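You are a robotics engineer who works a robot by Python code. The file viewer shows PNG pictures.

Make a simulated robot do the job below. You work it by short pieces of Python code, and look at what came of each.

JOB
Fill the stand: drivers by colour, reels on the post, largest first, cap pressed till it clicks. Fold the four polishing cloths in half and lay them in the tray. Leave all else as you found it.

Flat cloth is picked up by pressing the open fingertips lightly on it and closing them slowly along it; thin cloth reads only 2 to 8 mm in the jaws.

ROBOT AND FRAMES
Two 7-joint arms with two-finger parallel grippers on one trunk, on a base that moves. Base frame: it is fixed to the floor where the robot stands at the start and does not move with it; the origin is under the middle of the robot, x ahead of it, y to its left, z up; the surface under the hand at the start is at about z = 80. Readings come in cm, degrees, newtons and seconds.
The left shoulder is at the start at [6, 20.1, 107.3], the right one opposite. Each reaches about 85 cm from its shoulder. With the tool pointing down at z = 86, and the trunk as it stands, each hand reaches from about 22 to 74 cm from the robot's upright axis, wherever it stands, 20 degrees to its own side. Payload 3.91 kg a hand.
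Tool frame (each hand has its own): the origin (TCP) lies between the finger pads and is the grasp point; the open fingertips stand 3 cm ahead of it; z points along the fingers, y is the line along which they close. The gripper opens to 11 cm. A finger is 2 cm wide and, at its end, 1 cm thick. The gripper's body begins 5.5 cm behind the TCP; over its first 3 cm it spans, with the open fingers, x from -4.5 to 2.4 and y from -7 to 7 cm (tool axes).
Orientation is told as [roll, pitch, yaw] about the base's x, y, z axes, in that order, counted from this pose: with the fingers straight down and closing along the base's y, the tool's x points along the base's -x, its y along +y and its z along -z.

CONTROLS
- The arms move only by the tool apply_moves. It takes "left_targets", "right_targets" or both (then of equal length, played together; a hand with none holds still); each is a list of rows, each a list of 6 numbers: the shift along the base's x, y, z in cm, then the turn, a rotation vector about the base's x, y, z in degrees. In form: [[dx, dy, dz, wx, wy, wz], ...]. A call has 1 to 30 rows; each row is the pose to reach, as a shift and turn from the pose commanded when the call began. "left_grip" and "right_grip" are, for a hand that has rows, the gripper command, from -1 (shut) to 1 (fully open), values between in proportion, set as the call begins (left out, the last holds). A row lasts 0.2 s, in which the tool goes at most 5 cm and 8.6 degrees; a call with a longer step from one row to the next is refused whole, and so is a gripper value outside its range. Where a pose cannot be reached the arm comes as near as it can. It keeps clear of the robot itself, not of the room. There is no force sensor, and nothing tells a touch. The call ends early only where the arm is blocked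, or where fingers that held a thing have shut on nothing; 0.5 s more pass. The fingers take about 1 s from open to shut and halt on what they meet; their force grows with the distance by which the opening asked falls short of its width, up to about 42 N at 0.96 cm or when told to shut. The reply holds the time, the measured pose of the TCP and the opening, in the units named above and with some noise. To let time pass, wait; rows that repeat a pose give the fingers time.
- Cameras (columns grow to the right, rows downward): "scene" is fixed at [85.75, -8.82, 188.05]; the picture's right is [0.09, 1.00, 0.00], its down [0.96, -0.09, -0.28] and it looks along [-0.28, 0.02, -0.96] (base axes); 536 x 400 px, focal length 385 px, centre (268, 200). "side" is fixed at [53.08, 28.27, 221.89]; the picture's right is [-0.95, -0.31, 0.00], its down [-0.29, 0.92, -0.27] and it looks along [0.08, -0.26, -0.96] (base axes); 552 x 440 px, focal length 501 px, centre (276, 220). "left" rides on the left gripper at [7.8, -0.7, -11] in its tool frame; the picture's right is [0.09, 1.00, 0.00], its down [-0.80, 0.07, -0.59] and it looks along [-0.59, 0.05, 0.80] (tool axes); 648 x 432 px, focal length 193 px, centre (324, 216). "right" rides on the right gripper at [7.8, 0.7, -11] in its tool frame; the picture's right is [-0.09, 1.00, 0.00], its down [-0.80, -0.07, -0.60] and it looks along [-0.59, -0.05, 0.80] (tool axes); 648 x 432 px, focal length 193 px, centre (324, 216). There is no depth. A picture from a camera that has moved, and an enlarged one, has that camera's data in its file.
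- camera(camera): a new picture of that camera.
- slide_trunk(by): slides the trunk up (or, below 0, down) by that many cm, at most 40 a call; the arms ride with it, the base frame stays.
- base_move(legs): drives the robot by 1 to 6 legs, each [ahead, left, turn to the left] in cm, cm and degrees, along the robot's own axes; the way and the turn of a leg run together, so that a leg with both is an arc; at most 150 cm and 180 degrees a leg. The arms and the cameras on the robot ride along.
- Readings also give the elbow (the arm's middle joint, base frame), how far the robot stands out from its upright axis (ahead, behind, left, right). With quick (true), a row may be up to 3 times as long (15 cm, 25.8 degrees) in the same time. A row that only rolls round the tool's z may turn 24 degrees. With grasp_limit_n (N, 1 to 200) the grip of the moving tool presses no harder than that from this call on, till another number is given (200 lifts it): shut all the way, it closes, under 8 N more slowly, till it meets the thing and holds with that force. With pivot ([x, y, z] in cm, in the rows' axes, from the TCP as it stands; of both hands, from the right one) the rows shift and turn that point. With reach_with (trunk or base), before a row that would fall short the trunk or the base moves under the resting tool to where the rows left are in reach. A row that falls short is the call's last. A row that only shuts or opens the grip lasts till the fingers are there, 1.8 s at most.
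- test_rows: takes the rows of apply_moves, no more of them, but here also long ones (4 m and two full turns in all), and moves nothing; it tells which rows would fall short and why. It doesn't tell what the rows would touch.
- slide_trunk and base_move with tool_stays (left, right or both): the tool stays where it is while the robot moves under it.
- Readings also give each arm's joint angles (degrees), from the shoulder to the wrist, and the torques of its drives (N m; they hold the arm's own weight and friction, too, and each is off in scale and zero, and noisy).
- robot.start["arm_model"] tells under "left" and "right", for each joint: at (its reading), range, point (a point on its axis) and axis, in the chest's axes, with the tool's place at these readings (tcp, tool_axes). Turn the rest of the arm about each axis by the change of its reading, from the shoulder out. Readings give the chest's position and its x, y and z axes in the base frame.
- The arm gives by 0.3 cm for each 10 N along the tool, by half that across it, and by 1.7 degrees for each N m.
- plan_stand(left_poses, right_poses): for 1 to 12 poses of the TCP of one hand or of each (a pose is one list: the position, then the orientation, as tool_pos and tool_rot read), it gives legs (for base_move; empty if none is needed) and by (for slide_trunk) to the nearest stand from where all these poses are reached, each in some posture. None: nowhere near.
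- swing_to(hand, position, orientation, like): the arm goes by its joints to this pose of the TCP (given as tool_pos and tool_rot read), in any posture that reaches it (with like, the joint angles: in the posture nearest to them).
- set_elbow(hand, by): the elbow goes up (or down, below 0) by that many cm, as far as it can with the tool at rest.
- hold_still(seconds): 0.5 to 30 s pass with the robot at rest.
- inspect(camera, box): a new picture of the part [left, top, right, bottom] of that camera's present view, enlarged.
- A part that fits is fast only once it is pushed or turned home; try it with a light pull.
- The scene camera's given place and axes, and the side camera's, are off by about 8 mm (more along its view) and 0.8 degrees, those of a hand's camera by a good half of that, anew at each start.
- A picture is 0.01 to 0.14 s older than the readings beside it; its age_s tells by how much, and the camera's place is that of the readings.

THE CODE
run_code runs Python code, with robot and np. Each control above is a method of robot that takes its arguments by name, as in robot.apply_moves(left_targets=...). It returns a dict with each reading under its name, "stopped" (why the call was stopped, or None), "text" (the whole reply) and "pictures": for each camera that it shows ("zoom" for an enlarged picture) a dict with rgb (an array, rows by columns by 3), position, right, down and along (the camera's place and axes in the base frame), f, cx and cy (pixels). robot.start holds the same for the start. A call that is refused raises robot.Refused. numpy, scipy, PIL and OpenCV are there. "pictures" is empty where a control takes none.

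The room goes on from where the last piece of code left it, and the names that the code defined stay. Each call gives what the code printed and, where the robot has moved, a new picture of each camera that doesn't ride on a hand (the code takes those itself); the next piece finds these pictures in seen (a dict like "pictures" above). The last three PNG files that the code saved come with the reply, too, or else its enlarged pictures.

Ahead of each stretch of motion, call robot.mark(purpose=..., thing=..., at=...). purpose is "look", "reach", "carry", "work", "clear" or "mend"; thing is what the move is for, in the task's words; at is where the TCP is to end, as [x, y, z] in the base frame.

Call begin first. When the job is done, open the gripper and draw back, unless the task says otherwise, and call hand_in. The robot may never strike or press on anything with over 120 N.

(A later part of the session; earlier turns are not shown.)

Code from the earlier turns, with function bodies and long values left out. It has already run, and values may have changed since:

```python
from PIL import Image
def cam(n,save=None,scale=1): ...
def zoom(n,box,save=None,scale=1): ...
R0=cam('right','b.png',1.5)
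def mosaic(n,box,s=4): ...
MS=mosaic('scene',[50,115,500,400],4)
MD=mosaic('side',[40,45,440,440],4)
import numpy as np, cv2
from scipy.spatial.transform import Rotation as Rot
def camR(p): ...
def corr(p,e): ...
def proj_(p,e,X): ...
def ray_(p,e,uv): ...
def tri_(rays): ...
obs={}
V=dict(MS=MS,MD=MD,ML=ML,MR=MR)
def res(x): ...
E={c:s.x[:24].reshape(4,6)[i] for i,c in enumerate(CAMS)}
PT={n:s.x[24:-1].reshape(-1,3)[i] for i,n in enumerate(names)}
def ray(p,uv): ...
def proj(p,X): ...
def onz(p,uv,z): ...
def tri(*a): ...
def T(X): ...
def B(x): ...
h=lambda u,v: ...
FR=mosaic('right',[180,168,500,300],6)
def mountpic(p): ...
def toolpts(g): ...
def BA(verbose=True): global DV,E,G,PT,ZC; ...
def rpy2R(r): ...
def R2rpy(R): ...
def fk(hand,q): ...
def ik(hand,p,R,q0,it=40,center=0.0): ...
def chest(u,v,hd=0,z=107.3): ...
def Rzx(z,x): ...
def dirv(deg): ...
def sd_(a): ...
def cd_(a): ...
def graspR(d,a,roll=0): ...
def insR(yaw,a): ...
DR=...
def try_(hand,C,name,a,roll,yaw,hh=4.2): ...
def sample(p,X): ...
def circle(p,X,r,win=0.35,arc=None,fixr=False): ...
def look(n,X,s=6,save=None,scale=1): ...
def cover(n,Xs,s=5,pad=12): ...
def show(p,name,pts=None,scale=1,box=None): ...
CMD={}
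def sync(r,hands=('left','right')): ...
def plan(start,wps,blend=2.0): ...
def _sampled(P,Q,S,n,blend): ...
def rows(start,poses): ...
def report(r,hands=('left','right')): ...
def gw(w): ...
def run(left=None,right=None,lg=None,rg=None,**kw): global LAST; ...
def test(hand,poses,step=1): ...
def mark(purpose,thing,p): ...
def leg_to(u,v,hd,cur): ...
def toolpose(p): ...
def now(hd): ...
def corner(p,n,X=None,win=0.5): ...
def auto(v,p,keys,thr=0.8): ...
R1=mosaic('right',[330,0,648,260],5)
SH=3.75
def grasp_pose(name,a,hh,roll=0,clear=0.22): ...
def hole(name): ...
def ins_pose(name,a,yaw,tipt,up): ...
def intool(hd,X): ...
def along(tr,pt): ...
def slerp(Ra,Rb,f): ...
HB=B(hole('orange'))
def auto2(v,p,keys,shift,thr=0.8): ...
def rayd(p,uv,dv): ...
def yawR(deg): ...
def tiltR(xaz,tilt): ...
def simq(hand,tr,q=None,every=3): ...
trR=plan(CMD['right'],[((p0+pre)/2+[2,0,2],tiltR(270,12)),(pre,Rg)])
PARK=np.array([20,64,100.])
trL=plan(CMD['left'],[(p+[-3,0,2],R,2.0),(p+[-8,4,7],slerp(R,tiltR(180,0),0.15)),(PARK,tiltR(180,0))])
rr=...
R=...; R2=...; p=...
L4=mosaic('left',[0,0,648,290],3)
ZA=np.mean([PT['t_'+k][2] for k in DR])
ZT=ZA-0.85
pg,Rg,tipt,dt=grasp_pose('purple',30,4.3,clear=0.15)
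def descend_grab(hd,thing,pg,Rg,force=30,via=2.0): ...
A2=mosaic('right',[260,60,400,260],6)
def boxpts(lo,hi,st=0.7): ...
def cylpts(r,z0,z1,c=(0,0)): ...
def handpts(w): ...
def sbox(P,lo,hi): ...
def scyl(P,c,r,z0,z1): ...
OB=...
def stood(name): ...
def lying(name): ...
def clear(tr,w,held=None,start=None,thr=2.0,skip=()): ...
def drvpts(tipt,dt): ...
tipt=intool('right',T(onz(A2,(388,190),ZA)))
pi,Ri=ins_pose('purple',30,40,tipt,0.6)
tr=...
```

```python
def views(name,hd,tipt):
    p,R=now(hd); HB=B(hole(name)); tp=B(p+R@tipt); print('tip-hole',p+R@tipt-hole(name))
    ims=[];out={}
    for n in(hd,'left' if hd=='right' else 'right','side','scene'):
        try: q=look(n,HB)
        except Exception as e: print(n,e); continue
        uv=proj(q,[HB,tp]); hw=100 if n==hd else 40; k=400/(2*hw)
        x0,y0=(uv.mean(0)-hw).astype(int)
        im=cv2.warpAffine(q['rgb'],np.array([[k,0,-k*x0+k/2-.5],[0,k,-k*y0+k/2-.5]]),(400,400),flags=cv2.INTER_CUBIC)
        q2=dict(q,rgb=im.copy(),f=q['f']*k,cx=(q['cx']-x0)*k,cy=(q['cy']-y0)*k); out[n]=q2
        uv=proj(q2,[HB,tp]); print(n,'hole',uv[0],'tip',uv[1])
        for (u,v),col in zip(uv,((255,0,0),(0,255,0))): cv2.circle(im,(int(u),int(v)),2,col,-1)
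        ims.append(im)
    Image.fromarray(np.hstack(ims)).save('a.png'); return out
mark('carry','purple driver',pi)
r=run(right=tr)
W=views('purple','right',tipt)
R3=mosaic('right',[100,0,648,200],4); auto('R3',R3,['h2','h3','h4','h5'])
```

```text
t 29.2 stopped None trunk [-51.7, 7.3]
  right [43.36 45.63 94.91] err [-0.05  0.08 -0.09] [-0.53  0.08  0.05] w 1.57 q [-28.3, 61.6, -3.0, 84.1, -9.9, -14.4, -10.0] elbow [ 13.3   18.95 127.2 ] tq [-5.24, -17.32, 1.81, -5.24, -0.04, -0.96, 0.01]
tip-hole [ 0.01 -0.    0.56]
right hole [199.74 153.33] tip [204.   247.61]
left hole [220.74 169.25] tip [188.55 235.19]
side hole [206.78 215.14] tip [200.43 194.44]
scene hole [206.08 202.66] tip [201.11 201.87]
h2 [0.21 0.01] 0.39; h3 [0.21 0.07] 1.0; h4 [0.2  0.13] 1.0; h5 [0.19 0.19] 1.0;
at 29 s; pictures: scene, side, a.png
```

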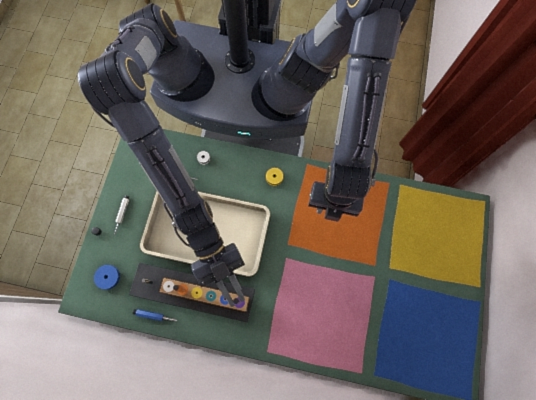

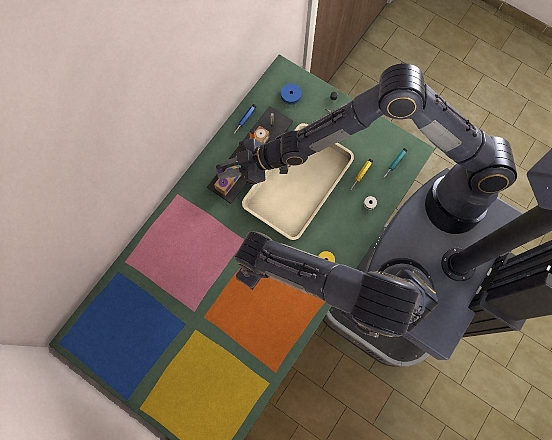

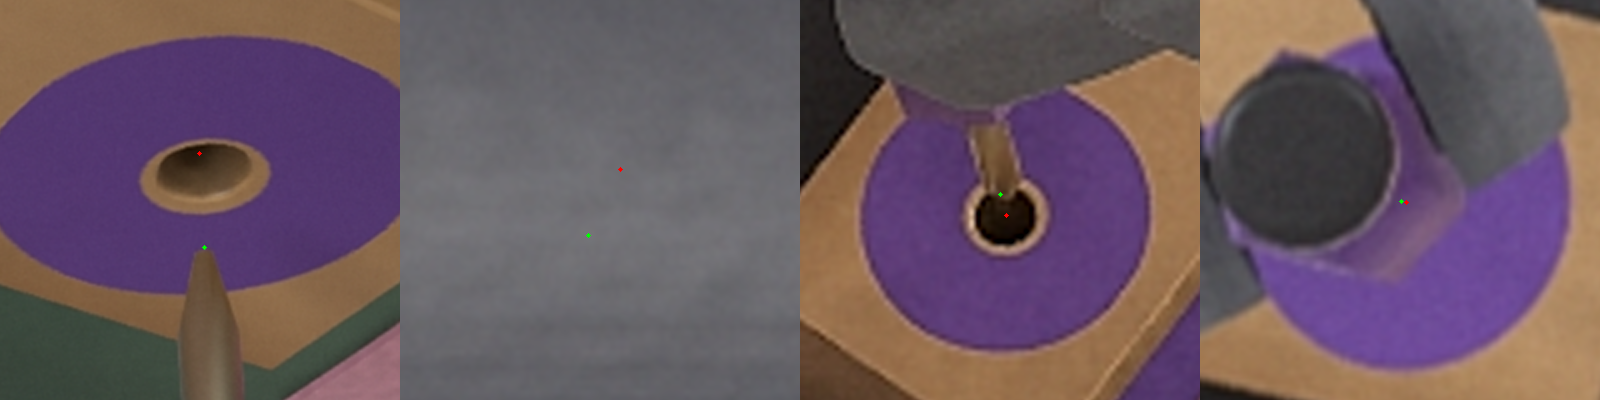

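```python
def reltip(name,W,ob):
    HB=B(hole(name)); rays=[]
    for n,(hu,tu) in ob.items():
        rays.append(ray(W[n],np.array(tu)-np.array(hu)+proj(W[n],HB)[0]))
    X=tri_(rays); print('rel',T(X)-hole(name),[np.linalg.norm(np.cross(X-c,d)).round(3) for c,d in rays]); return T(X)-hole(name)
rel=reltip('purple',W,{'right':((205,176.5),(204,248)),'side':((207,216),(203,201))})
BA(False); print(T(PT['h5']),E['right'],DV['R3'])
p,R=now('right'); print(p+R@tipt-hole('purple'))
def insert(hd,name,rel,dt,gap=0.08):
    CMD[hd]=now(hd); p,R=CMD[hd]
    dx=np.r_[-rel[:2],0]; pe=p+dx-[0,0,rel[2]+SH-gap]
    mark('carry',name+' driver',pe)
    r=run(**{hd:plan(CMD[hd],[(p+dx-[0,0,rel[2]*0.6],R,0.5),(p+dx-[0,0,rel[2]+0.7],R,0.7),(pe,R,1.3)],1.2)})
    p,R=now(hd); print('off',p-pe); HB=B(hole(name))
    A3=cover(hd,[HB,HB+[0,0,5]],4,30); show(A3,'a.png')
if np.linalg.norm(rel[:2])<0.15: insert('right','purple',rel,dt)
```

```text
rel [ 0.01 -0.01  0.42] [np.float64(0.016), np.float64(0.016)]
[45.23 47.12 84.95] [-0.49 -0.36  0.24  0.4  -0.34 -0.5 ] [-0.01 -0.08 -0.02  0.02 -0.03  0.02]
[ 0.02 -0.    0.52]
t 30.8 stopped None trunk [-51.7, 7.3]
  right [43.28 45.56 90.84] err [-0.13 -0.09 -0.04] [0.16 0.03 0.05] w 1.57 q [-26.4, 66.5, -2.6, 83.5, -10.9, -18.8, -10.4] elbow [ 14.9   19.54 124.7 ] tq [-4.79, -17.3, 1.4, -4.52, 0.04, -0.92, -0.03]
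off [-0.06 -0.08  0.02]
at 31 s; pictures: scene, side, a.png
```

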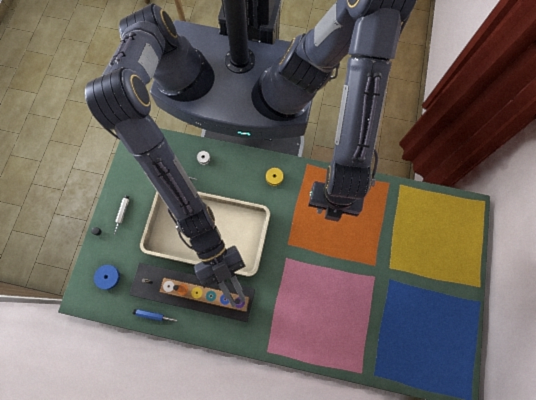

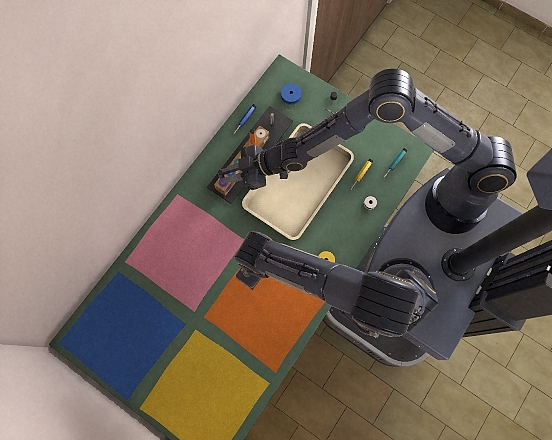

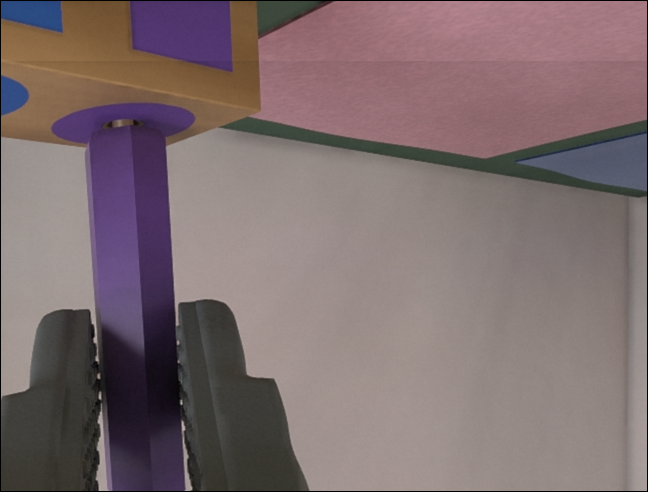

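```python
print('wall/floor',T(onz(R1,(10,845),0)),'baseboard foot',T(onz(R1,(150,826),0)),T(onz(R2,(1330,327),0)),T(onz(R2,(1700,294),0)))
# gripper body width from the hand camera: front lower edge of the body
m=mountpic(FR)
for uv in((92,590),(1795,506)):
    c_,d_=ray(m,uv); print('body corner',c_+d_*(2.25-c_[0])/d_[0])
m=mountpic(R0|{'name':'right'})
for uv in((146/1.5,640/1.5),(925/1.5,640/1.5),(258/1.5,480/1.5),(778/1.5,462/1.5)):
    c_,d_=ray(m,uv); print('housing',c_+d_*(2.0-c_[0])/d_[0])
stood('purple'); del OB['blue']
shR=np.array([-19+5.85,31.5-20.05,107.3])
for a_ in(15,20,25,30):
  for ro in(-6,-9):
    for hh in(4.5,5.8):
        pg,Rg,tipt,dt=grasp_pose('blue',a_,hh,ro,0.1); wr=pg-20.5*Rg[:,2]
        print(a_,ro,hh,'reach',np.linalg.norm(wr-shR).round(1),'axis z at x=-1',(tipt-dt*(tipt[0]+1)/dt[0])[2].round(2),end=' ')
        clear([(pg,Rg)],2.6,None,(pg+[0,0,1],Rg),thr=1.6,skip=('table',))
```

```text
wall/floor [ 59.14 -10.39   0.  ] baseboard foot [58.08  7.08  0.  ] [ 59.49 -44.41   0.  ] [  59.78 -101.15    0.  ]
body corner [ 2.25 -5.51 -5.57]
body corner [ 2.25  5.45 -5.57]
housing [ 2.   -5.46 -9.93]
housing [ 2.    5.44 -9.92]
housing [ 2.   -5.28 -7.57]
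housing [ 2.    5.44 -7.55]
15 -6 4.5 reach 64.8 axis z at x=-1 2.44 rows 1 clear: {('fingers', 'plate'): (1.4, 1), ('body', 'wall'): (0.75, 0.3), ('body', 'post'): (1.25, 1)}
15 -6 5.8 reach 64.7 axis z at x=-1 2.44 rows 1 clear: {('fingers', 'plate'): (1.42, 1), ('body', 'wall'): (0.72, 1), ('body', 'post'): (1.41, 1)}
15 -9 4.5 reach 63.6 axis z at x=-1 2.54 rows 1 clear: {('fingers', 'plate'): (1.32, 1), ('body', 'wall'): (1.19, 1), ('body', 'post'): (0.78, 1)}
15 -9 5.8 reach 63.6 axis z at x=-1 2.54 rows 1 clear: {('fingers', 'plate'): (1.33, 1), ('body', 'wall'): (1.15, 0.3), ('body', 'post'): (0.93, 1)}
20 -6 4.5 reach 64.8 axis z at x=-1 2.42 rows 1 clear: {('fingers', 'plate'): (1.36, 1), ('body', 'wall'): (0.7, 1), ('body', 'post'): (1.32, 1)}
20 -6 5.8 reach 64.8 axis z at x=-1 2.42 rows 1 clear: {('fingers', 'plate'): (1.38, 1), ('body', 'wall'): (0.67, 1), ('body', 'post'): (1.58, 1)}
20 -9 4.5 reach 63.7 axis z at x=-1 2.53 rows 1 clear: {('fingers', 'plate'): (1.28, 1), ('body', 'wall'): (1.12, 1), ('body', 'post'): (0.84, 1)}
20 -9 5.8 reach 63.6 axis z at x=-1 2.53 rows 1 clear: {('fingers', 'plate'): (1.3, 1), ('body', 'wall'): (1.08, 0.3), ('body', 'post'): (1.15, 1)}
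25 -6 4.5 reach 64.9 axis z at x=-1 2.4 rows 1 clear: {('fingers', 'plate'): (1.31, 1), ('body', 'wall'): (0.64, 0.3), ('body', 'post'): (1.45, 1)}
25 -6 5.8 reach 64.9 axis z at x=-1 2.4 rows 1 clear: {('fingers', 'plate'): (1.33, 1), ('body', 'wall'): (0.61, 1)}
25 -9 4.5 reach 63.8 axis z at x=-1 2.51 rows 1 clear: {('fingers', 'plate'): (1.23, 1), ('body', 'wall'): (1.04, 1), ('body', 'post'): (0.98, 1)}
25 -9 5.8 reach 63.8 axis z at x=-1 2.51 rows 1 clear: {('fingers', 'plate'): (1.25, 1), ('body', 'wall'): (1.0, 0.3)}
30 -6 4.5 reach 65.1 axis z at x=-1 2.37 rows 1 clear: {('fingers', 'plate'): (1.26, 1), ('body', 'wall'): (0.58, 1)}
30 -6 5.8 reach 65.1 axis z at x=-1 2.37 rows 1 clear: {('fingers', 'plate'): (1.28, 1), ('body', 'wall'): (0.55, 1)}
30 -9 4.5 reach 64.0 axis z at x=-1 2.49 rows 1 clear: {('fingers', 'plate'): (1.18, 1), ('body', 'wall'): (0.95, 0.3), ('body', 'post'): (1.27, 1)}
30 -9 5.8 reach 64.1 axis z at x=-1 2.49 rows 1 clear: {('fingers', 'plate'): (1.2, 1), ('body', 'wall'): (0.92, 1)}
at 31 s; pictures: none, as the robot has not moved
```

```python
def grasp_pose(name,a,hh,roll=0,clear=0.15,w=2.8):
    i,tip,dd=DR[name]; d=dirv(dd); cpt=np.r_[tip,ZA]-d*(SH+hh); R=graspR(d,a,roll)
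    low=min((R@np.array([sx,sy*yy,zz]))[2] for sx in(-1,1) for sy in(-1,1) for yy,zz in((w/2,3),(w/2+0.95,3)))
    k=(ZT+clear-low-ZA)/-R[2,2]
    p=cpt-k*R[:,2]
    return p,R,R.T@(np.r_[tip,ZA]-p),R.T@d
ZA=np.mean([PT['t_'+k][2] for k in DR]); ZT=ZA-0.85; print(ZA,ZT)
for k in DR: DR[k]=(DR[k][0],T(PT['t_'+k])[:2],DR[k][2])
OB['wall']=lambda P:59.1-P[:,0]
pg,Rg,tipt,dt=grasp_pose('blue',25,5.5,-9,0.05,2.5); print(pg,tipt,(tipt-dt*(tipt[0]+1)/dt[0])[2])
CMD['right']=now('right'); p,R=CMD['right']
pre=pg+[-0.7,-0.5,5]
tr=plan(CMD['right'],[(p-R[:,2]*2.5+[0,0,1],R,1.5),(p+[-4,-5,7],slerp(R,Rg,0.1)),(np.array([45,24,101.]),slerp(R,Rg,0.75)),(pre+[-1.3,-0.5,7],Rg),(pre,Rg,3.5)],1.8)
clear(tr+[(pg,Rg)],2.6,None,CMD['right']); simq('right',tr); test('right',tr+[(pg,Rg)])
```

```text
80.84972330275298 79.99972330275298
[53.06 21.24 83.5 ] [8.38 0.   6.87] 2.490762036343666
rows 24 clear: {('fingers', 'purple'): (0.33, 0.7), ('body', 'wall'): (0.82, 24), ('fingers', 'table'): (0.07, 24), ('fingers', 'plate'): (1.25, 24), ('body', 'post'): (1.42, 24)}
0 [43. 45. 91.] [-26.  66.  -2.  83. -12. -18. -10.] 0.0 [ 15.  19. 125.]
3 [40. 42. 96.] [-28.  55.  -4.  93.  -5. -16.  -8.] 0.0 [ 11.  17. 130.]
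6 [41. 37. 99.] [-31.  48. -10.  94.  10.  -3.   2.] 0.0 [  8.  16. 133.]
9 [42. 33. 99.] [-33.  47. -20.  89.  21.  13.  14.] 0.0 [  7.  16. 134.]
12 [ 44.  28. 100.] [-33.  48. -29.  80.  27.  31.  31.] 0.0 [  8.  17. 133.]
15 [ 45.  24. 100.] [-28.  52. -34.  68.  31.  50.  48.] 0.0 [ 10.  16. 131.]
18 [50. 21. 97.] [-16.  65. -35.  46.  37.  67.  67.] 0.0 [ 16.  15. 124.]
21 [52. 21. 89.] [ -9.  77. -33.  31.  40.  70.  75.] 0.0 [ 19.  14. 116.]
22 [52. 21. 88.] [ -8.  79. -33.  29.  40.  70.  75.] 0.0 [ 20.  14. 115.]
24 24 every row is in reach
at 31 s; pictures: scene, side
```

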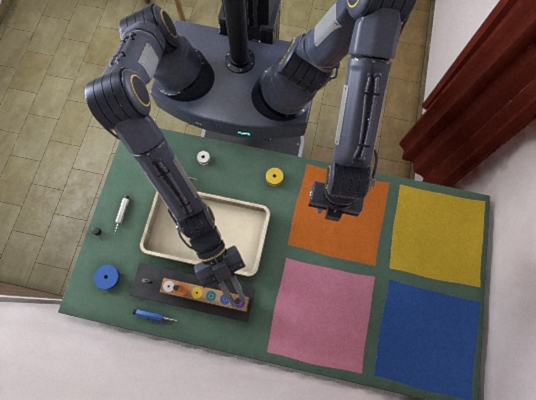

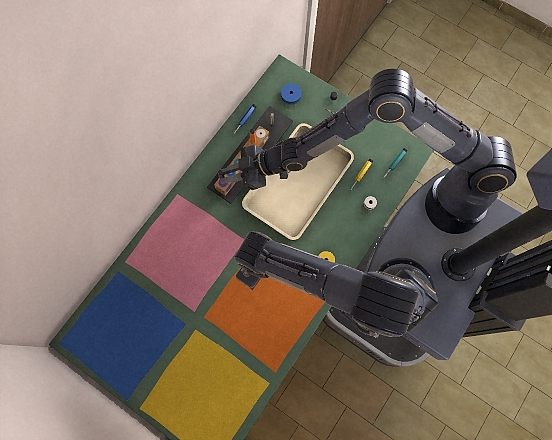

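```python
mark('clear','purple driver',p)
r=run(right=[CMD['right']],rg=2.55)
mark('reach','blue driver',pg)
r=run(right=tr)
p,R=now('right'); print(p-CMD['right'][0],np.degrees(Rot.from_matrix(R@CMD['right'][1].T).as_rotvec()))
R4=mosaic('right',[0,0,648,290],3)
show(R4,'a.png',[PT[k] for k in PT if k in('post','h0','t_blue')]+[B(pg+Rg@(tipt-dt*s)) for s in(3.75,11.1)])
```

```text
t 31.6 stopped None trunk [-51.7, 7.3]
  right [43.31 45.51 90.83] err [-0.05 -0.06 -0.08] [ 0.02  0.07 -0.01] w 2.58 q [-26.3, 66.5, -2.6, 83.4, -10.9, -18.7, -10.4] elbow [ 14.9   19.54 124.7 ] tq [-5.81, -17.63, 1.48, -4.6, 0.08, -0.94, 0.01]
t 36.6 stopped None trunk [-51.7, 7.3]
  right [52.4  20.71 88.41] err [ 0.04 -0.03 -0.09] [-0.3   0.26  0.01] w 2.58 q [-8.7, 77.3, -31.9, 32.3, 38.9, 68.7, 74.7] elbow [ 19.69  13.36 116.  ] tq [-7.2, -20.75, -0.39, -5.81, 0.54, -0.15, 0.0]
[ 0.1  -0.03 -0.05] [-0.34  0.2   0.05]
at 37 s; pictures: scene, side, a.png
```

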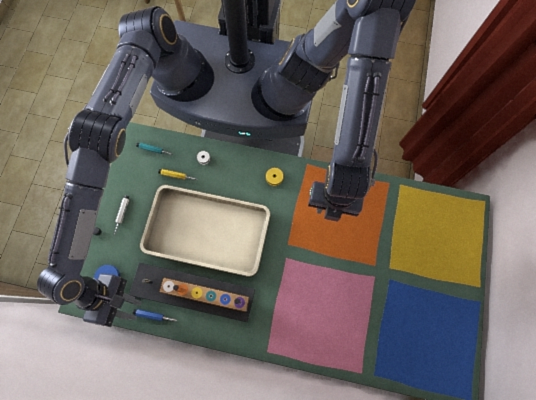

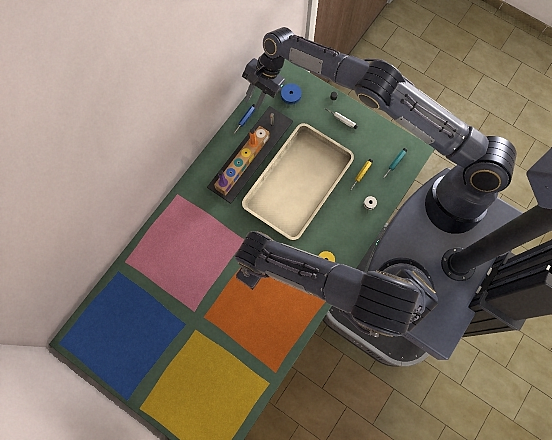

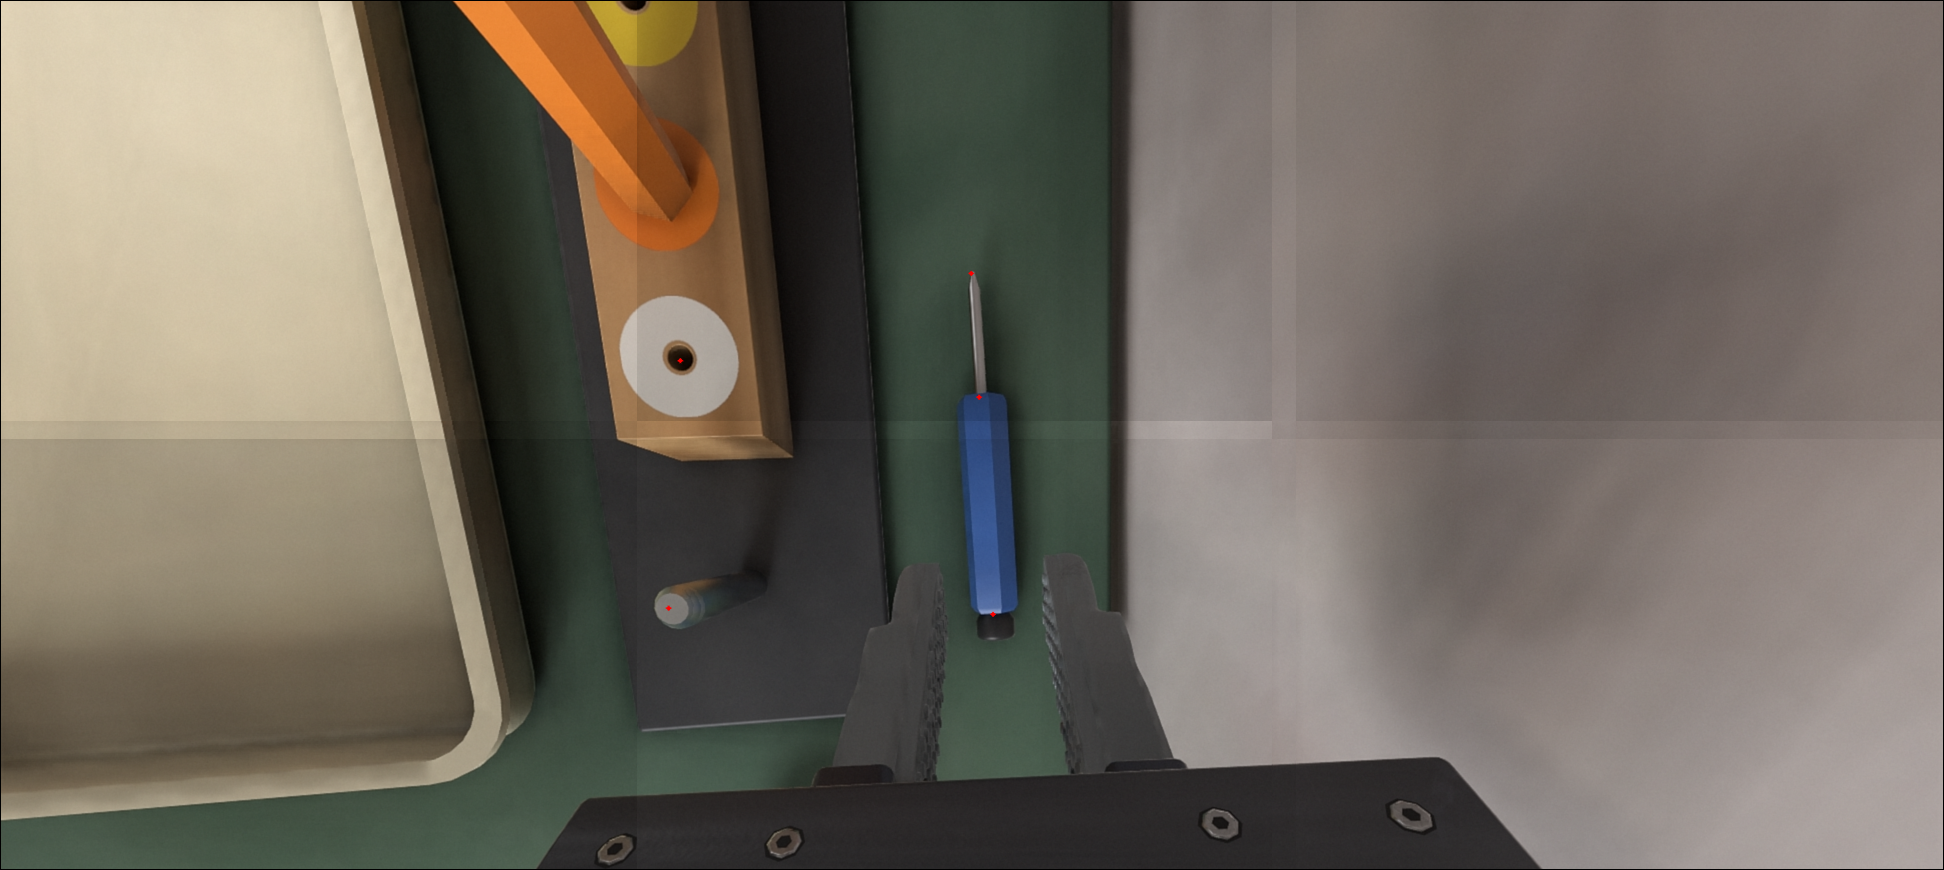

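```python
auto('R4',R4,['h0']); obs['R4'].update(post=(672,609),t_blue=(972.5,272))
BA(False); print(ZC,T(PT['post']),T(PT['t_blue']),T(PT['h0']),DV['R4'])
print('post foot',T(onz(R4,(750,585),80.7)),T(onz(R4,(750,585),81)),'plate corner',T(tri((R4,(641,730)),(MS,(356,591)),(MD,(1012,303)))))
for k in DR: DR[k]=(DR[k][0],T(PT['t_'+k])[:2],DR[k][2])
pg,Rg,tipt,dt=grasp_pose('blue',25,5.5,-9,0.05,2.5); print(pg)
descend_grab('right','blue driver',pg,Rg,40)
A2=mosaic('right',[260,40,400,260],6); show(A2,'a.png',[B(pg+Rg@(tipt-dt*s)) for s in(0,3.75,11.1)]); print(proj(A2,B(pg+Rg@tipt)))
```

```text
h0 [-0.    0.07] 1.0; 
80.01640145536818 [45.23 22.12 87.62] [53.23 31.73 80.85] [45.24 28.12 84.97] [-0.01  0.02  0.04 -0.02  0.   -0.02]
post foot [45.15 22.13 80.7 ] [45.23 22.15 81.  ] plate corner [40.82 17.2  80.6 ]
[53.08 21.22 83.5 ]
t 37.9 stopped None trunk [-51.7, 7.3]
  right [53.   21.21 83.51] err [-0.08 -0.01  0.01] [ 0.33 -0.05 -0.35] w 2.58 q [-6.1, 83.6, -30.6, 27.5, 39.3, 66.1, 74.6] elbow [ 20.48  13.18 112.1 ] tq [-6.87, -20.1, -0.64, -6.11, 0.46, -0.02, 0.06]
off [-0.02 -0.02  0.06]
t 38.6 stopped None trunk [-51.7, 7.3]
  right [53.02 21.25 83.52] err [-0.06  0.03  0.02] [ 0.24 -0.06 -0.35] w 1.51 q [-6.1, 83.6, -30.6, 27.3, 39.3, 66.2, 74.7] elbow [ 20.45  13.28 112.1 ] tq [-6.45, -19.92, -0.46, -5.62, 0.39, -0.06, 0.0]
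off [-0.01  0.01  0.09]
[[371.12 182.24]]
at 39 s; pictures: scene, side, a.png
```

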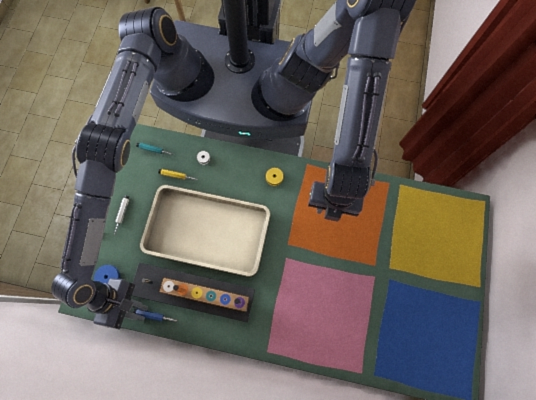

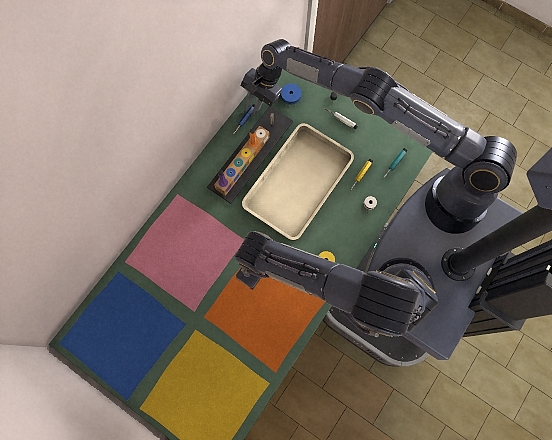

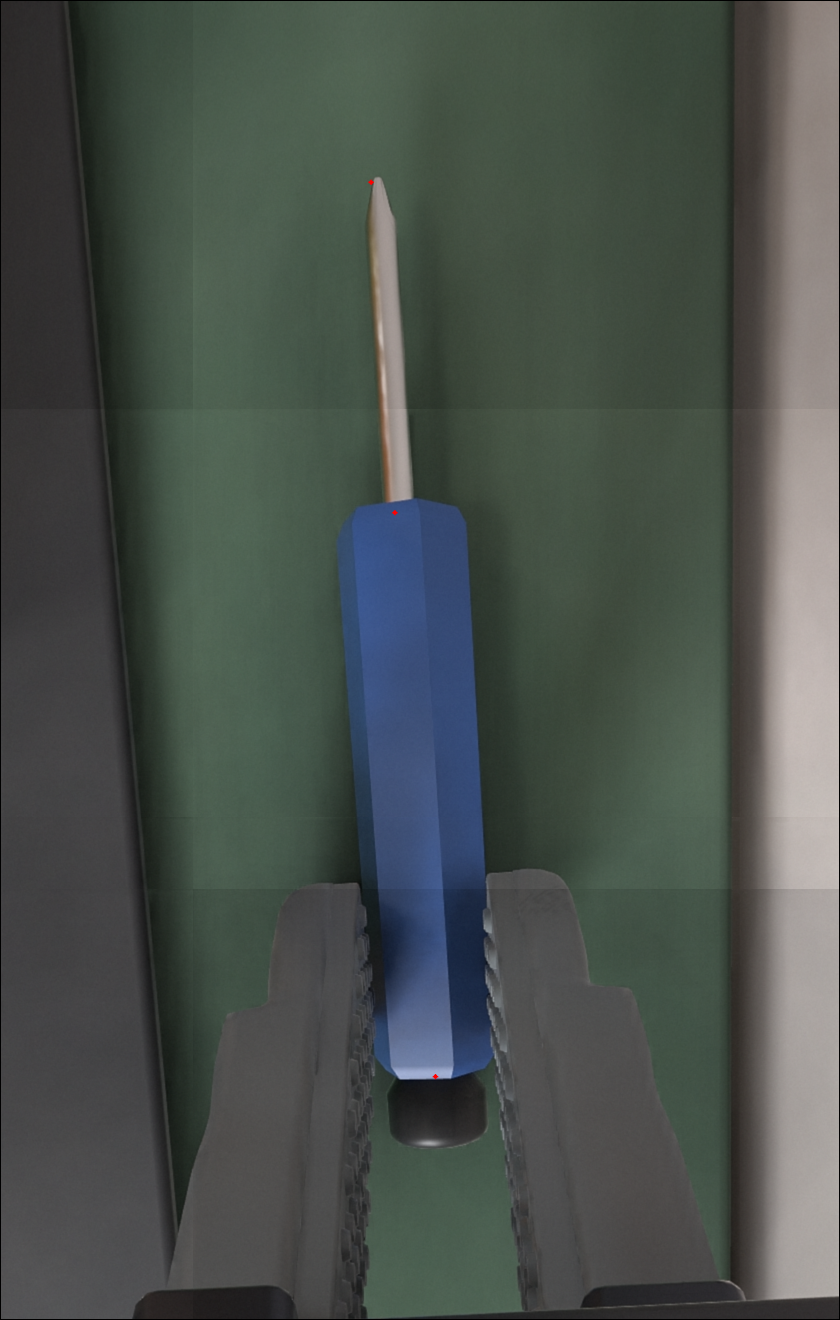

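```python
tipt=intool('right',T(onz(A2,(377.5,177),ZA))); print(tipt)
pi,Ri=ins_pose('blue',25,20,tipt,0.6)
CMD['right']=now('right')
tr=plan(CMD['right'],[(pg+[-0.6,-0.3,4],Rg,2.2),(pg+[-2.2,-0.3,13],Rg),(np.array([44,27,102.5]),slerp(Rg,Ri,0.35)),(pi+[-1.5,-2,3],slerp(Rg,Ri,0.93)),(pi+[0,0,1.2],Ri,2.5),(pi,Ri,1.2)],1.6)
clear(tr+[(pi-[0,0,4.3],Ri)],1.7,drvpts(tipt,dt),CMD['right'],thr=2.5); rr=test('right',tr+[(pi-[0,0,4.3],Ri)])
```

```text
[8.37 0.   6.99]
rows 23 clear: {('fingers', 'table'): (0.46, 0.3), ('fingers', 'plate'): (1.81, 0.3), ('body', 'wall'): (0.87, 0.3), ('body', 'post'): (1.58, 0.3), ('held', 'table'): (0.14, 0.3), ('held', 'orange'): (1.32, 7.3), ('held', 'block'): (-1.83, 23), ('held', 'purple'): (1.94, 23), ('fingers', 'purple'): (1.01, 22.7), ('held', 'plate'): (0.56, 23)}
23 23 every row is in reach
at 39 s; pictures: scene, side
```

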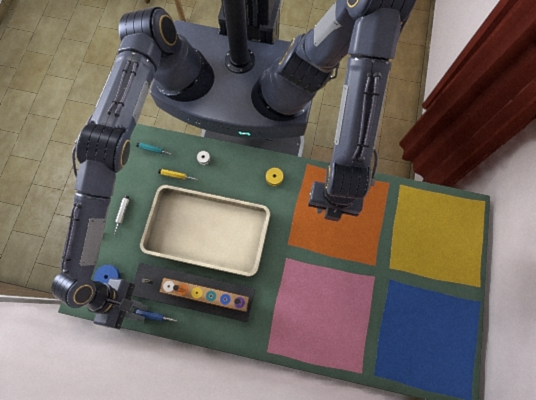

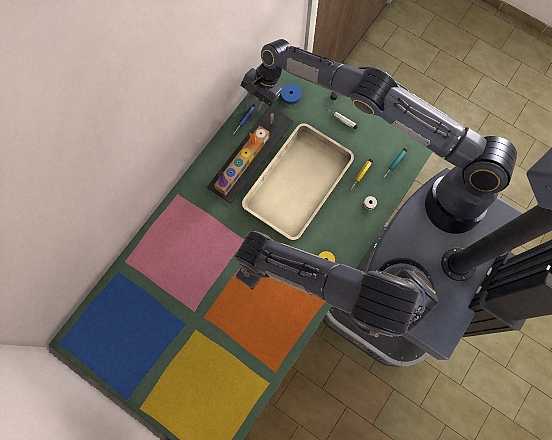

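```python
tr=plan(CMD['right'],[(pg+[-0.6,-0.3,4],Rg,2.2),(pg+[-2.2,-0.3,15.5],Rg),(np.array([44,27,104.]),slerp(Rg,Ri,0.35)),(pi+[-1.5,-2,3],slerp(Rg,Ri,0.93)),(pi+[0,0,1.2],Ri,2.5),(pi,Ri,1.2)],1.6)
clear(tr,1.7,drvpts(tipt,dt),CMD['right'],thr=3); rr=test('right',tr)
if 'every' in rr['text']:
    mark('carry','blue driver',pi)
    r=run(right=tr)
    W=views('blue','right',tipt)
```

```text
rows 23 clear: {('fingers', 'table'): (0.45, 0.3), ('fingers', 'plate'): (1.81, 0.3), ('body', 'wall'): (0.87, 0.3), ('body', 'post'): (1.58, 0.3), ('held', 'table'): (0.14, 0.3), ('held', 'plate'): (2.71, 0.7), ('held', 'block'): (0.64, 23), ('held', 'purple'): (1.94, 23), ('fingers', 'purple'): (1.62, 23)}
23 23 every row is in reach
t 43.5 stopped None trunk [-51.7, 7.3]
  right [42.5  42.44 96.01] err [-0.1   0.08 -0.09] [-0.34  0.19 -0.09] w 1.51 q [-61.1, 72.0, -45.2, 91.9, 2.6, -22.7, 27.8] elbow [  2.67  34.02 126.7 ] tq [-3.84, -16.16, -3.65, -4.61, 0.28, -1.01, 0.07]
tip-hole [-0.05  0.02  0.57]
right hole [194.47 150.15] tip [207.   251.54]
left hole [219.88 171.32] tip [182.1  232.72]
side hole [202.77 208.92] tip [200.53 192.2 ]
scene hole [203.39 204.46] tip [200.61 196.85]
at 44 s; pictures: scene, side, a.png
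```

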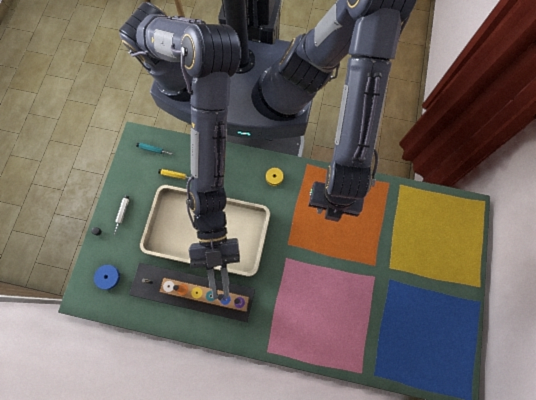

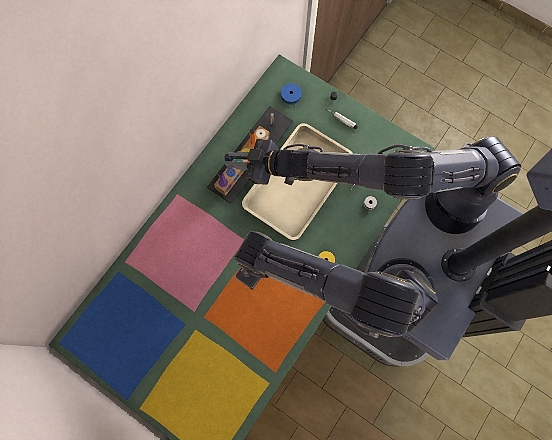

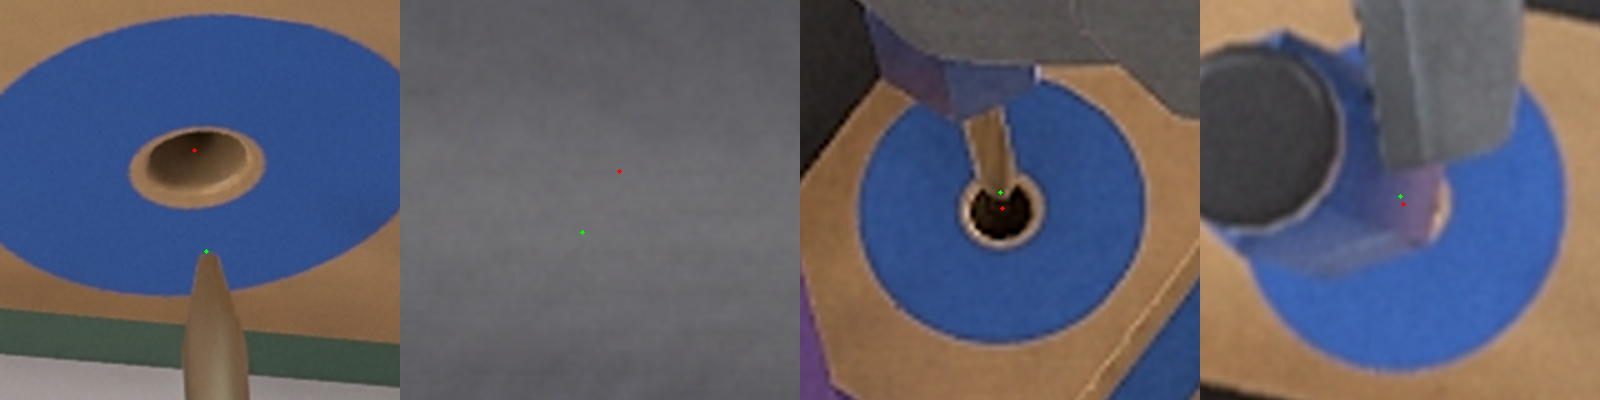

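```python
R5=mosaic('right',[100,0,648,200],4); auto('R5',R5,['h2','h3','h4'])
rel=reltip('blue',W,{'right':((197.5,167),(207.5,252)),'side':((202.5,210),(201,199))})
if np.linalg.norm(rel[:2])<0.15: insert('right','blue',rel,dt)
BA(False); print(ZC,T(PT['h3']),E['right'])
ZA=np.mean([PT['t_'+k][2] for k in DR]); ZT=ZA-0.85; print(ZA,ZT)
for k in DR: DR[k]=(DR[k][0],T(PT['t_'+k])[:2],DR[k][2])
stood('blue'); del OB['teal']
OB['chest']=lambda P:sbox(P,(-40,8,82),(-1.5,55,90.5))
pg,Rg,tipt,dt=grasp_pose('teal',25,4.5); print(pg,tipt)
CMD['right']=now('right'); p,R=CMD['right']
pre=pg+[0.5,-1,5]
tr=plan(CMD['right'],[(p-R[:,2]*2.5+[0,0,0.7],R,1.5),(p+[-6,-3,3],slerp(R,Rg,0.08)),(pre+[2,1,4],slerp(R,Rg,0.92)),(pre,Rg,3.5)],1.8)
clear(tr+[(pg,Rg)],2.7,None,CMD['right']); simq('right',tr); rr=test('right',tr+[(pg,Rg)])
```

```text
h2 [ 0.19 -0.02] 1.0; h3 [0.18 0.03] 1.0; h4 [0.18 0.07] 1.0; 
rel [-0.05  0.03  0.47] [np.float64(0.016), np.float64(0.016)]
t 45.2 stopped None trunk [-51.7, 7.3]
  right [42.55 42.4  91.87] err [-0.08 -0.03 -0.07] [ 0.07  0.1  -0.12] w 1.51 q [-59.4, 77.7, -44.4, 90.8, 5.5, -26.8, 27.8] elbow [  3.92  35.44 123.8 ] tq [-3.86, -16.14, -3.57, -4.0, 0.18, -0.89, 0.02]
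off [-0.01 -0.03  0.  ]
80.03699789208261 [45.23 39.52 84.99] [-0.49 -0.36  0.23  0.38 -0.33 -0.5 ]
80.8651883085311 80.01518830853111
[ 7.18  8.28 83.31] [ 7.48 -0.    6.18]
rows 22 clear: {('fingers', 'purple'): (0.62, 0.3), ('fingers', 'blue'): (0.38, 1), ('fingers', 'table'): (0.21, 22)}
0 [42. 42. 92.] [-59.  77. -44.  91.   5. -27.  28.] 0.0 [  4.  35. 124.]
3 [38. 40. 95.] [-64.  69. -44. 102.   8. -24.  30.] 0.0 [  0.  34. 129.]
6 [32. 34. 94.] [-65.  57. -42. 115.  13. -16.  37.] 0.0 [ -1.  29. 134.]
9 [26. 27. 94.] [-60.  44. -40. 125.  17.  -8.  43.] 0.0 [ -2.  22. 137.]
12 [20. 21. 93.] [-50.  30. -39. 133.  19.   2.  46.] 0.0 [ -2.  14. 139.]
15 [15. 14. 93.] [-35.  18. -40. 137.  21.  16.  45.] 0.0 [ -5.   6. 140.]
18 [ 9.  8. 91.] [-16.  16. -43. 137.  27.  31.  36.] 0.0 [ -4.   3. 139.]
20 [ 8.  7. 88.] [ -4.  23. -40. 137.  37.  33.  27.] 0.0 [ -0.   2. 137.]
22 22 every row is in reach
at 45 s; pictures: scene, side, a.png
```

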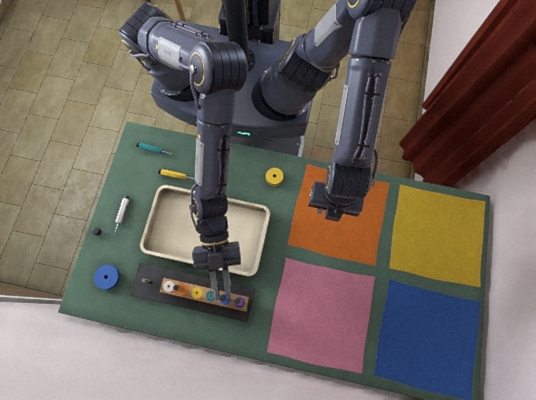

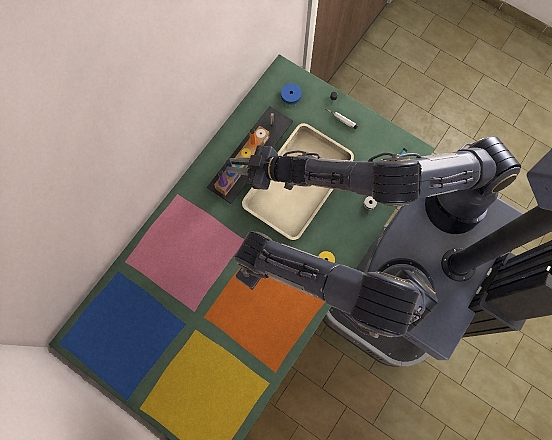

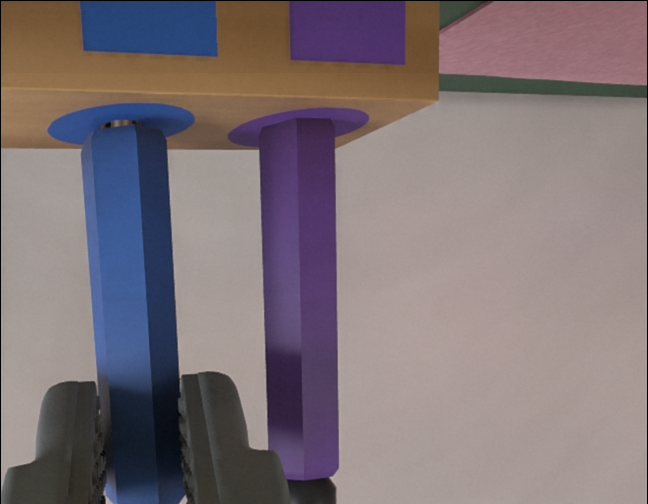

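```python
def fetch(hd,prev,thing,tr,pg,w=2.7,force=30):
    mark('clear',prev,CMD[hd][0])
    run(**{hd:[CMD[hd]],hd[0]+'g':w})
    mark('reach',thing,pg)
    r=run(**{hd:tr})
    p,R=now(hd); print('off',p-pg)
    if r['stopped'] or np.linalg.norm(p-pg)>0.3: return False
    run(**{hd:[CMD[hd]],hd[0]+'g':0},grasp_limit_n=force); return True
def tipview():
    global A2
    A2=mosaic('right',[260,40,400,260],6); show(A2,'a.png',[B(pg+Rg@(tipt-dt*s)) for s in(0,3.75,11.1)]); print(proj(A2,B(pg+Rg@tipt)))
tr=plan(CMD['right'],[(p-R[:,2]*2.5+[0,0,0.7],R,1.5),(p+[-6,-3,3],slerp(R,Rg,0.08)),(pre+[2,1,4],slerp(R,Rg,0.92)),(pg+[0,-0.4,3],Rg,3.5),(pg,Rg,1.5)],1.8)
clear(tr,2.7,None,CMD['right']); rr=test('right',tr)
if 'every' in rr['text']:
    fetch('right','blue driver','teal driver',tr,pg); tipview()
```

```text
rows 23 clear: {('fingers', 'purple'): (0.62, 0.3), ('fingers', 'blue'): (0.38, 1), ('fingers', 'table'): (0.21, 23)}
23 23 every row is in reach
t 45.9 stopped None trunk [-51.7, 7.3]
  right [42.58 42.37 91.87] err [-0.05 -0.03 -0.07] [-0.01  0.06 -0.09] w 2.7 q [-59.4, 77.6, -44.4, 90.8, 5.4, -26.7, 27.8] elbow [  3.92  35.44 123.8 ] tq [-4.32, -16.56, -3.94, -3.93, 0.27, -0.92, 0.01]
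t 51.4 stopped None trunk [-51.7, 7.3]
  right [ 7.12  8.27 83.27] err [-0.06 -0.01 -0.04] [-0.1   0.    0.21] w 2.7 q [8.4, 32.7, -27.9, 138.3, 55.7, 23.6, 6.2] elbow [  5.15  -1.07 133.1 ] tq [-2.55, -8.48, 0.3, -0.28, 0.16, 0.36, -0.01]
off [-0.   -0.02  0.01]
t 52.7 stopped None trunk [-51.7, 7.3]
  right [ 7.16  8.22 83.23] err [-0.03 -0.06 -0.08] [-0.19  0.19 -0.3 ] w 1.57 q [8.3, 32.8, -28.0, 138.2, 55.8, 23.7, 6.6] elbow [  5.15  -1.07 133.1 ] tq [-3.1, -8.47, 0.21, -0.27, 0.07, 0.54, 0.05]
[[375.31 257.93]]
at 53 s; pictures: scene, side, a.png
```

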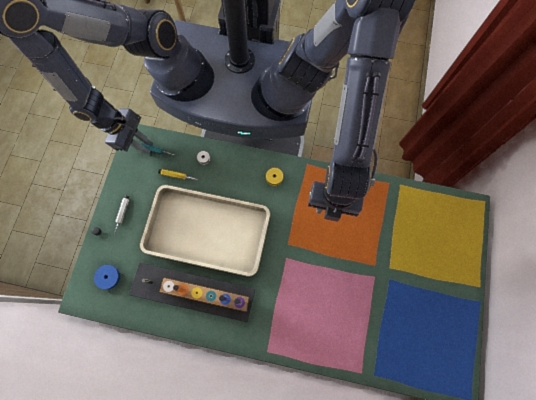

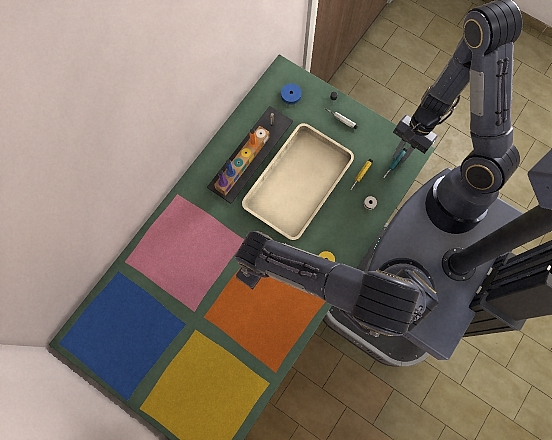

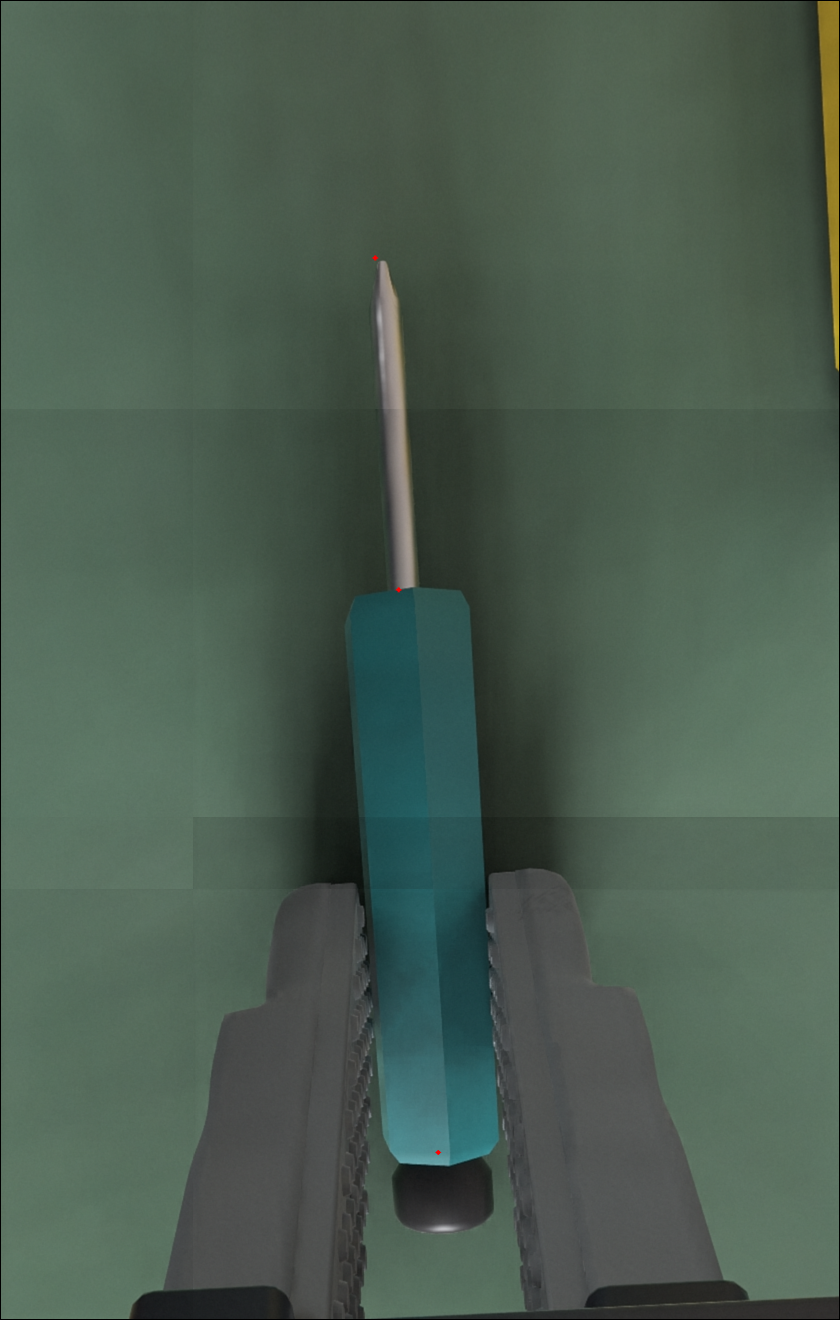

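```python
tipt=intool('right',T(onz(A2,(382,260.5),ZA))); print(tipt)
def carry(name,a,yaw):
    global W,pi,Ri
    pi,Ri=ins_pose(name,a,yaw,tipt,0.6)
    CMD['right']=now('right')
    tr=plan(CMD['right'],[(pg+[0,0,3.5],Rg,2.2),(pg+[4,3,9.5],slerp(Rg,Ri,0.1)),(pi+[-3,-1,2.2],slerp(Rg,Ri,0.95)),(pi+[0,0,1.2],Ri,2.5),(pi,Ri,1.2)],1.6)
    clear(tr+[(pi-[0,0,4.3],Ri)],1.7,drvpts(tipt,dt),CMD['right'],thr=2.5); rr=test('right',tr+[(pi-[0,0,4.3],Ri)])
    return tr,'every' in rr['text']
tr,ok=carry('teal',25,15)
print(along(tr,tipt)[:,2])
if ok:
    mark('carry','teal driver',pi)
    r=run(right=tr)
    W=views('teal','right',tipt)
```

```text
[ 7.56 -0.    6.14]
rows 22 clear: {('fingers', 'table'): (0.4, 0.3), ('held', 'table'): (0.21, 0.3), ('held', 'block'): (-1.83, 21.7), ('fingers', 'blue'): (0.88, 21.3), ('held', 'blue'): (1.92, 22), ('held', 'plate'): (0.59, 22)}
22 22 every row is in reach
[81.58 83.55 86.11 88.5  89.1  88.73 88.37 88.01 87.68 87.4  87.16 86.99 86.89 86.88 86.96 87.12 87.39 87.44 86.85 85.97 85.59]
t 57.8 stopped None trunk [-51.7, 7.3]
  right [42.78 38.94 95.01] err [-0.16  0.03 -0.03] [-0.16  0.27  0.07] w 1.57 q [-62.4, 74.8, -50.3, 94.7, 2.8, -24.0, 34.3] elbow [  2.27  35.36 125.5 ] tq [-3.71, -15.91, -4.06, -3.85, 0.2, -0.98, 0.02]
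tip-hole [-0.14  0.    0.64]
right hole [195.39 146.54] tip [208.   254.59]
left hole [233.52 170.9 ] tip [174.69 232.6 ]
side hole [201.14 211.02] tip [207.61 193.17]
scene hole [206.62 211.71] tip [200.36 192.66]
at 58 s; pictures: scene, side, a.png
```

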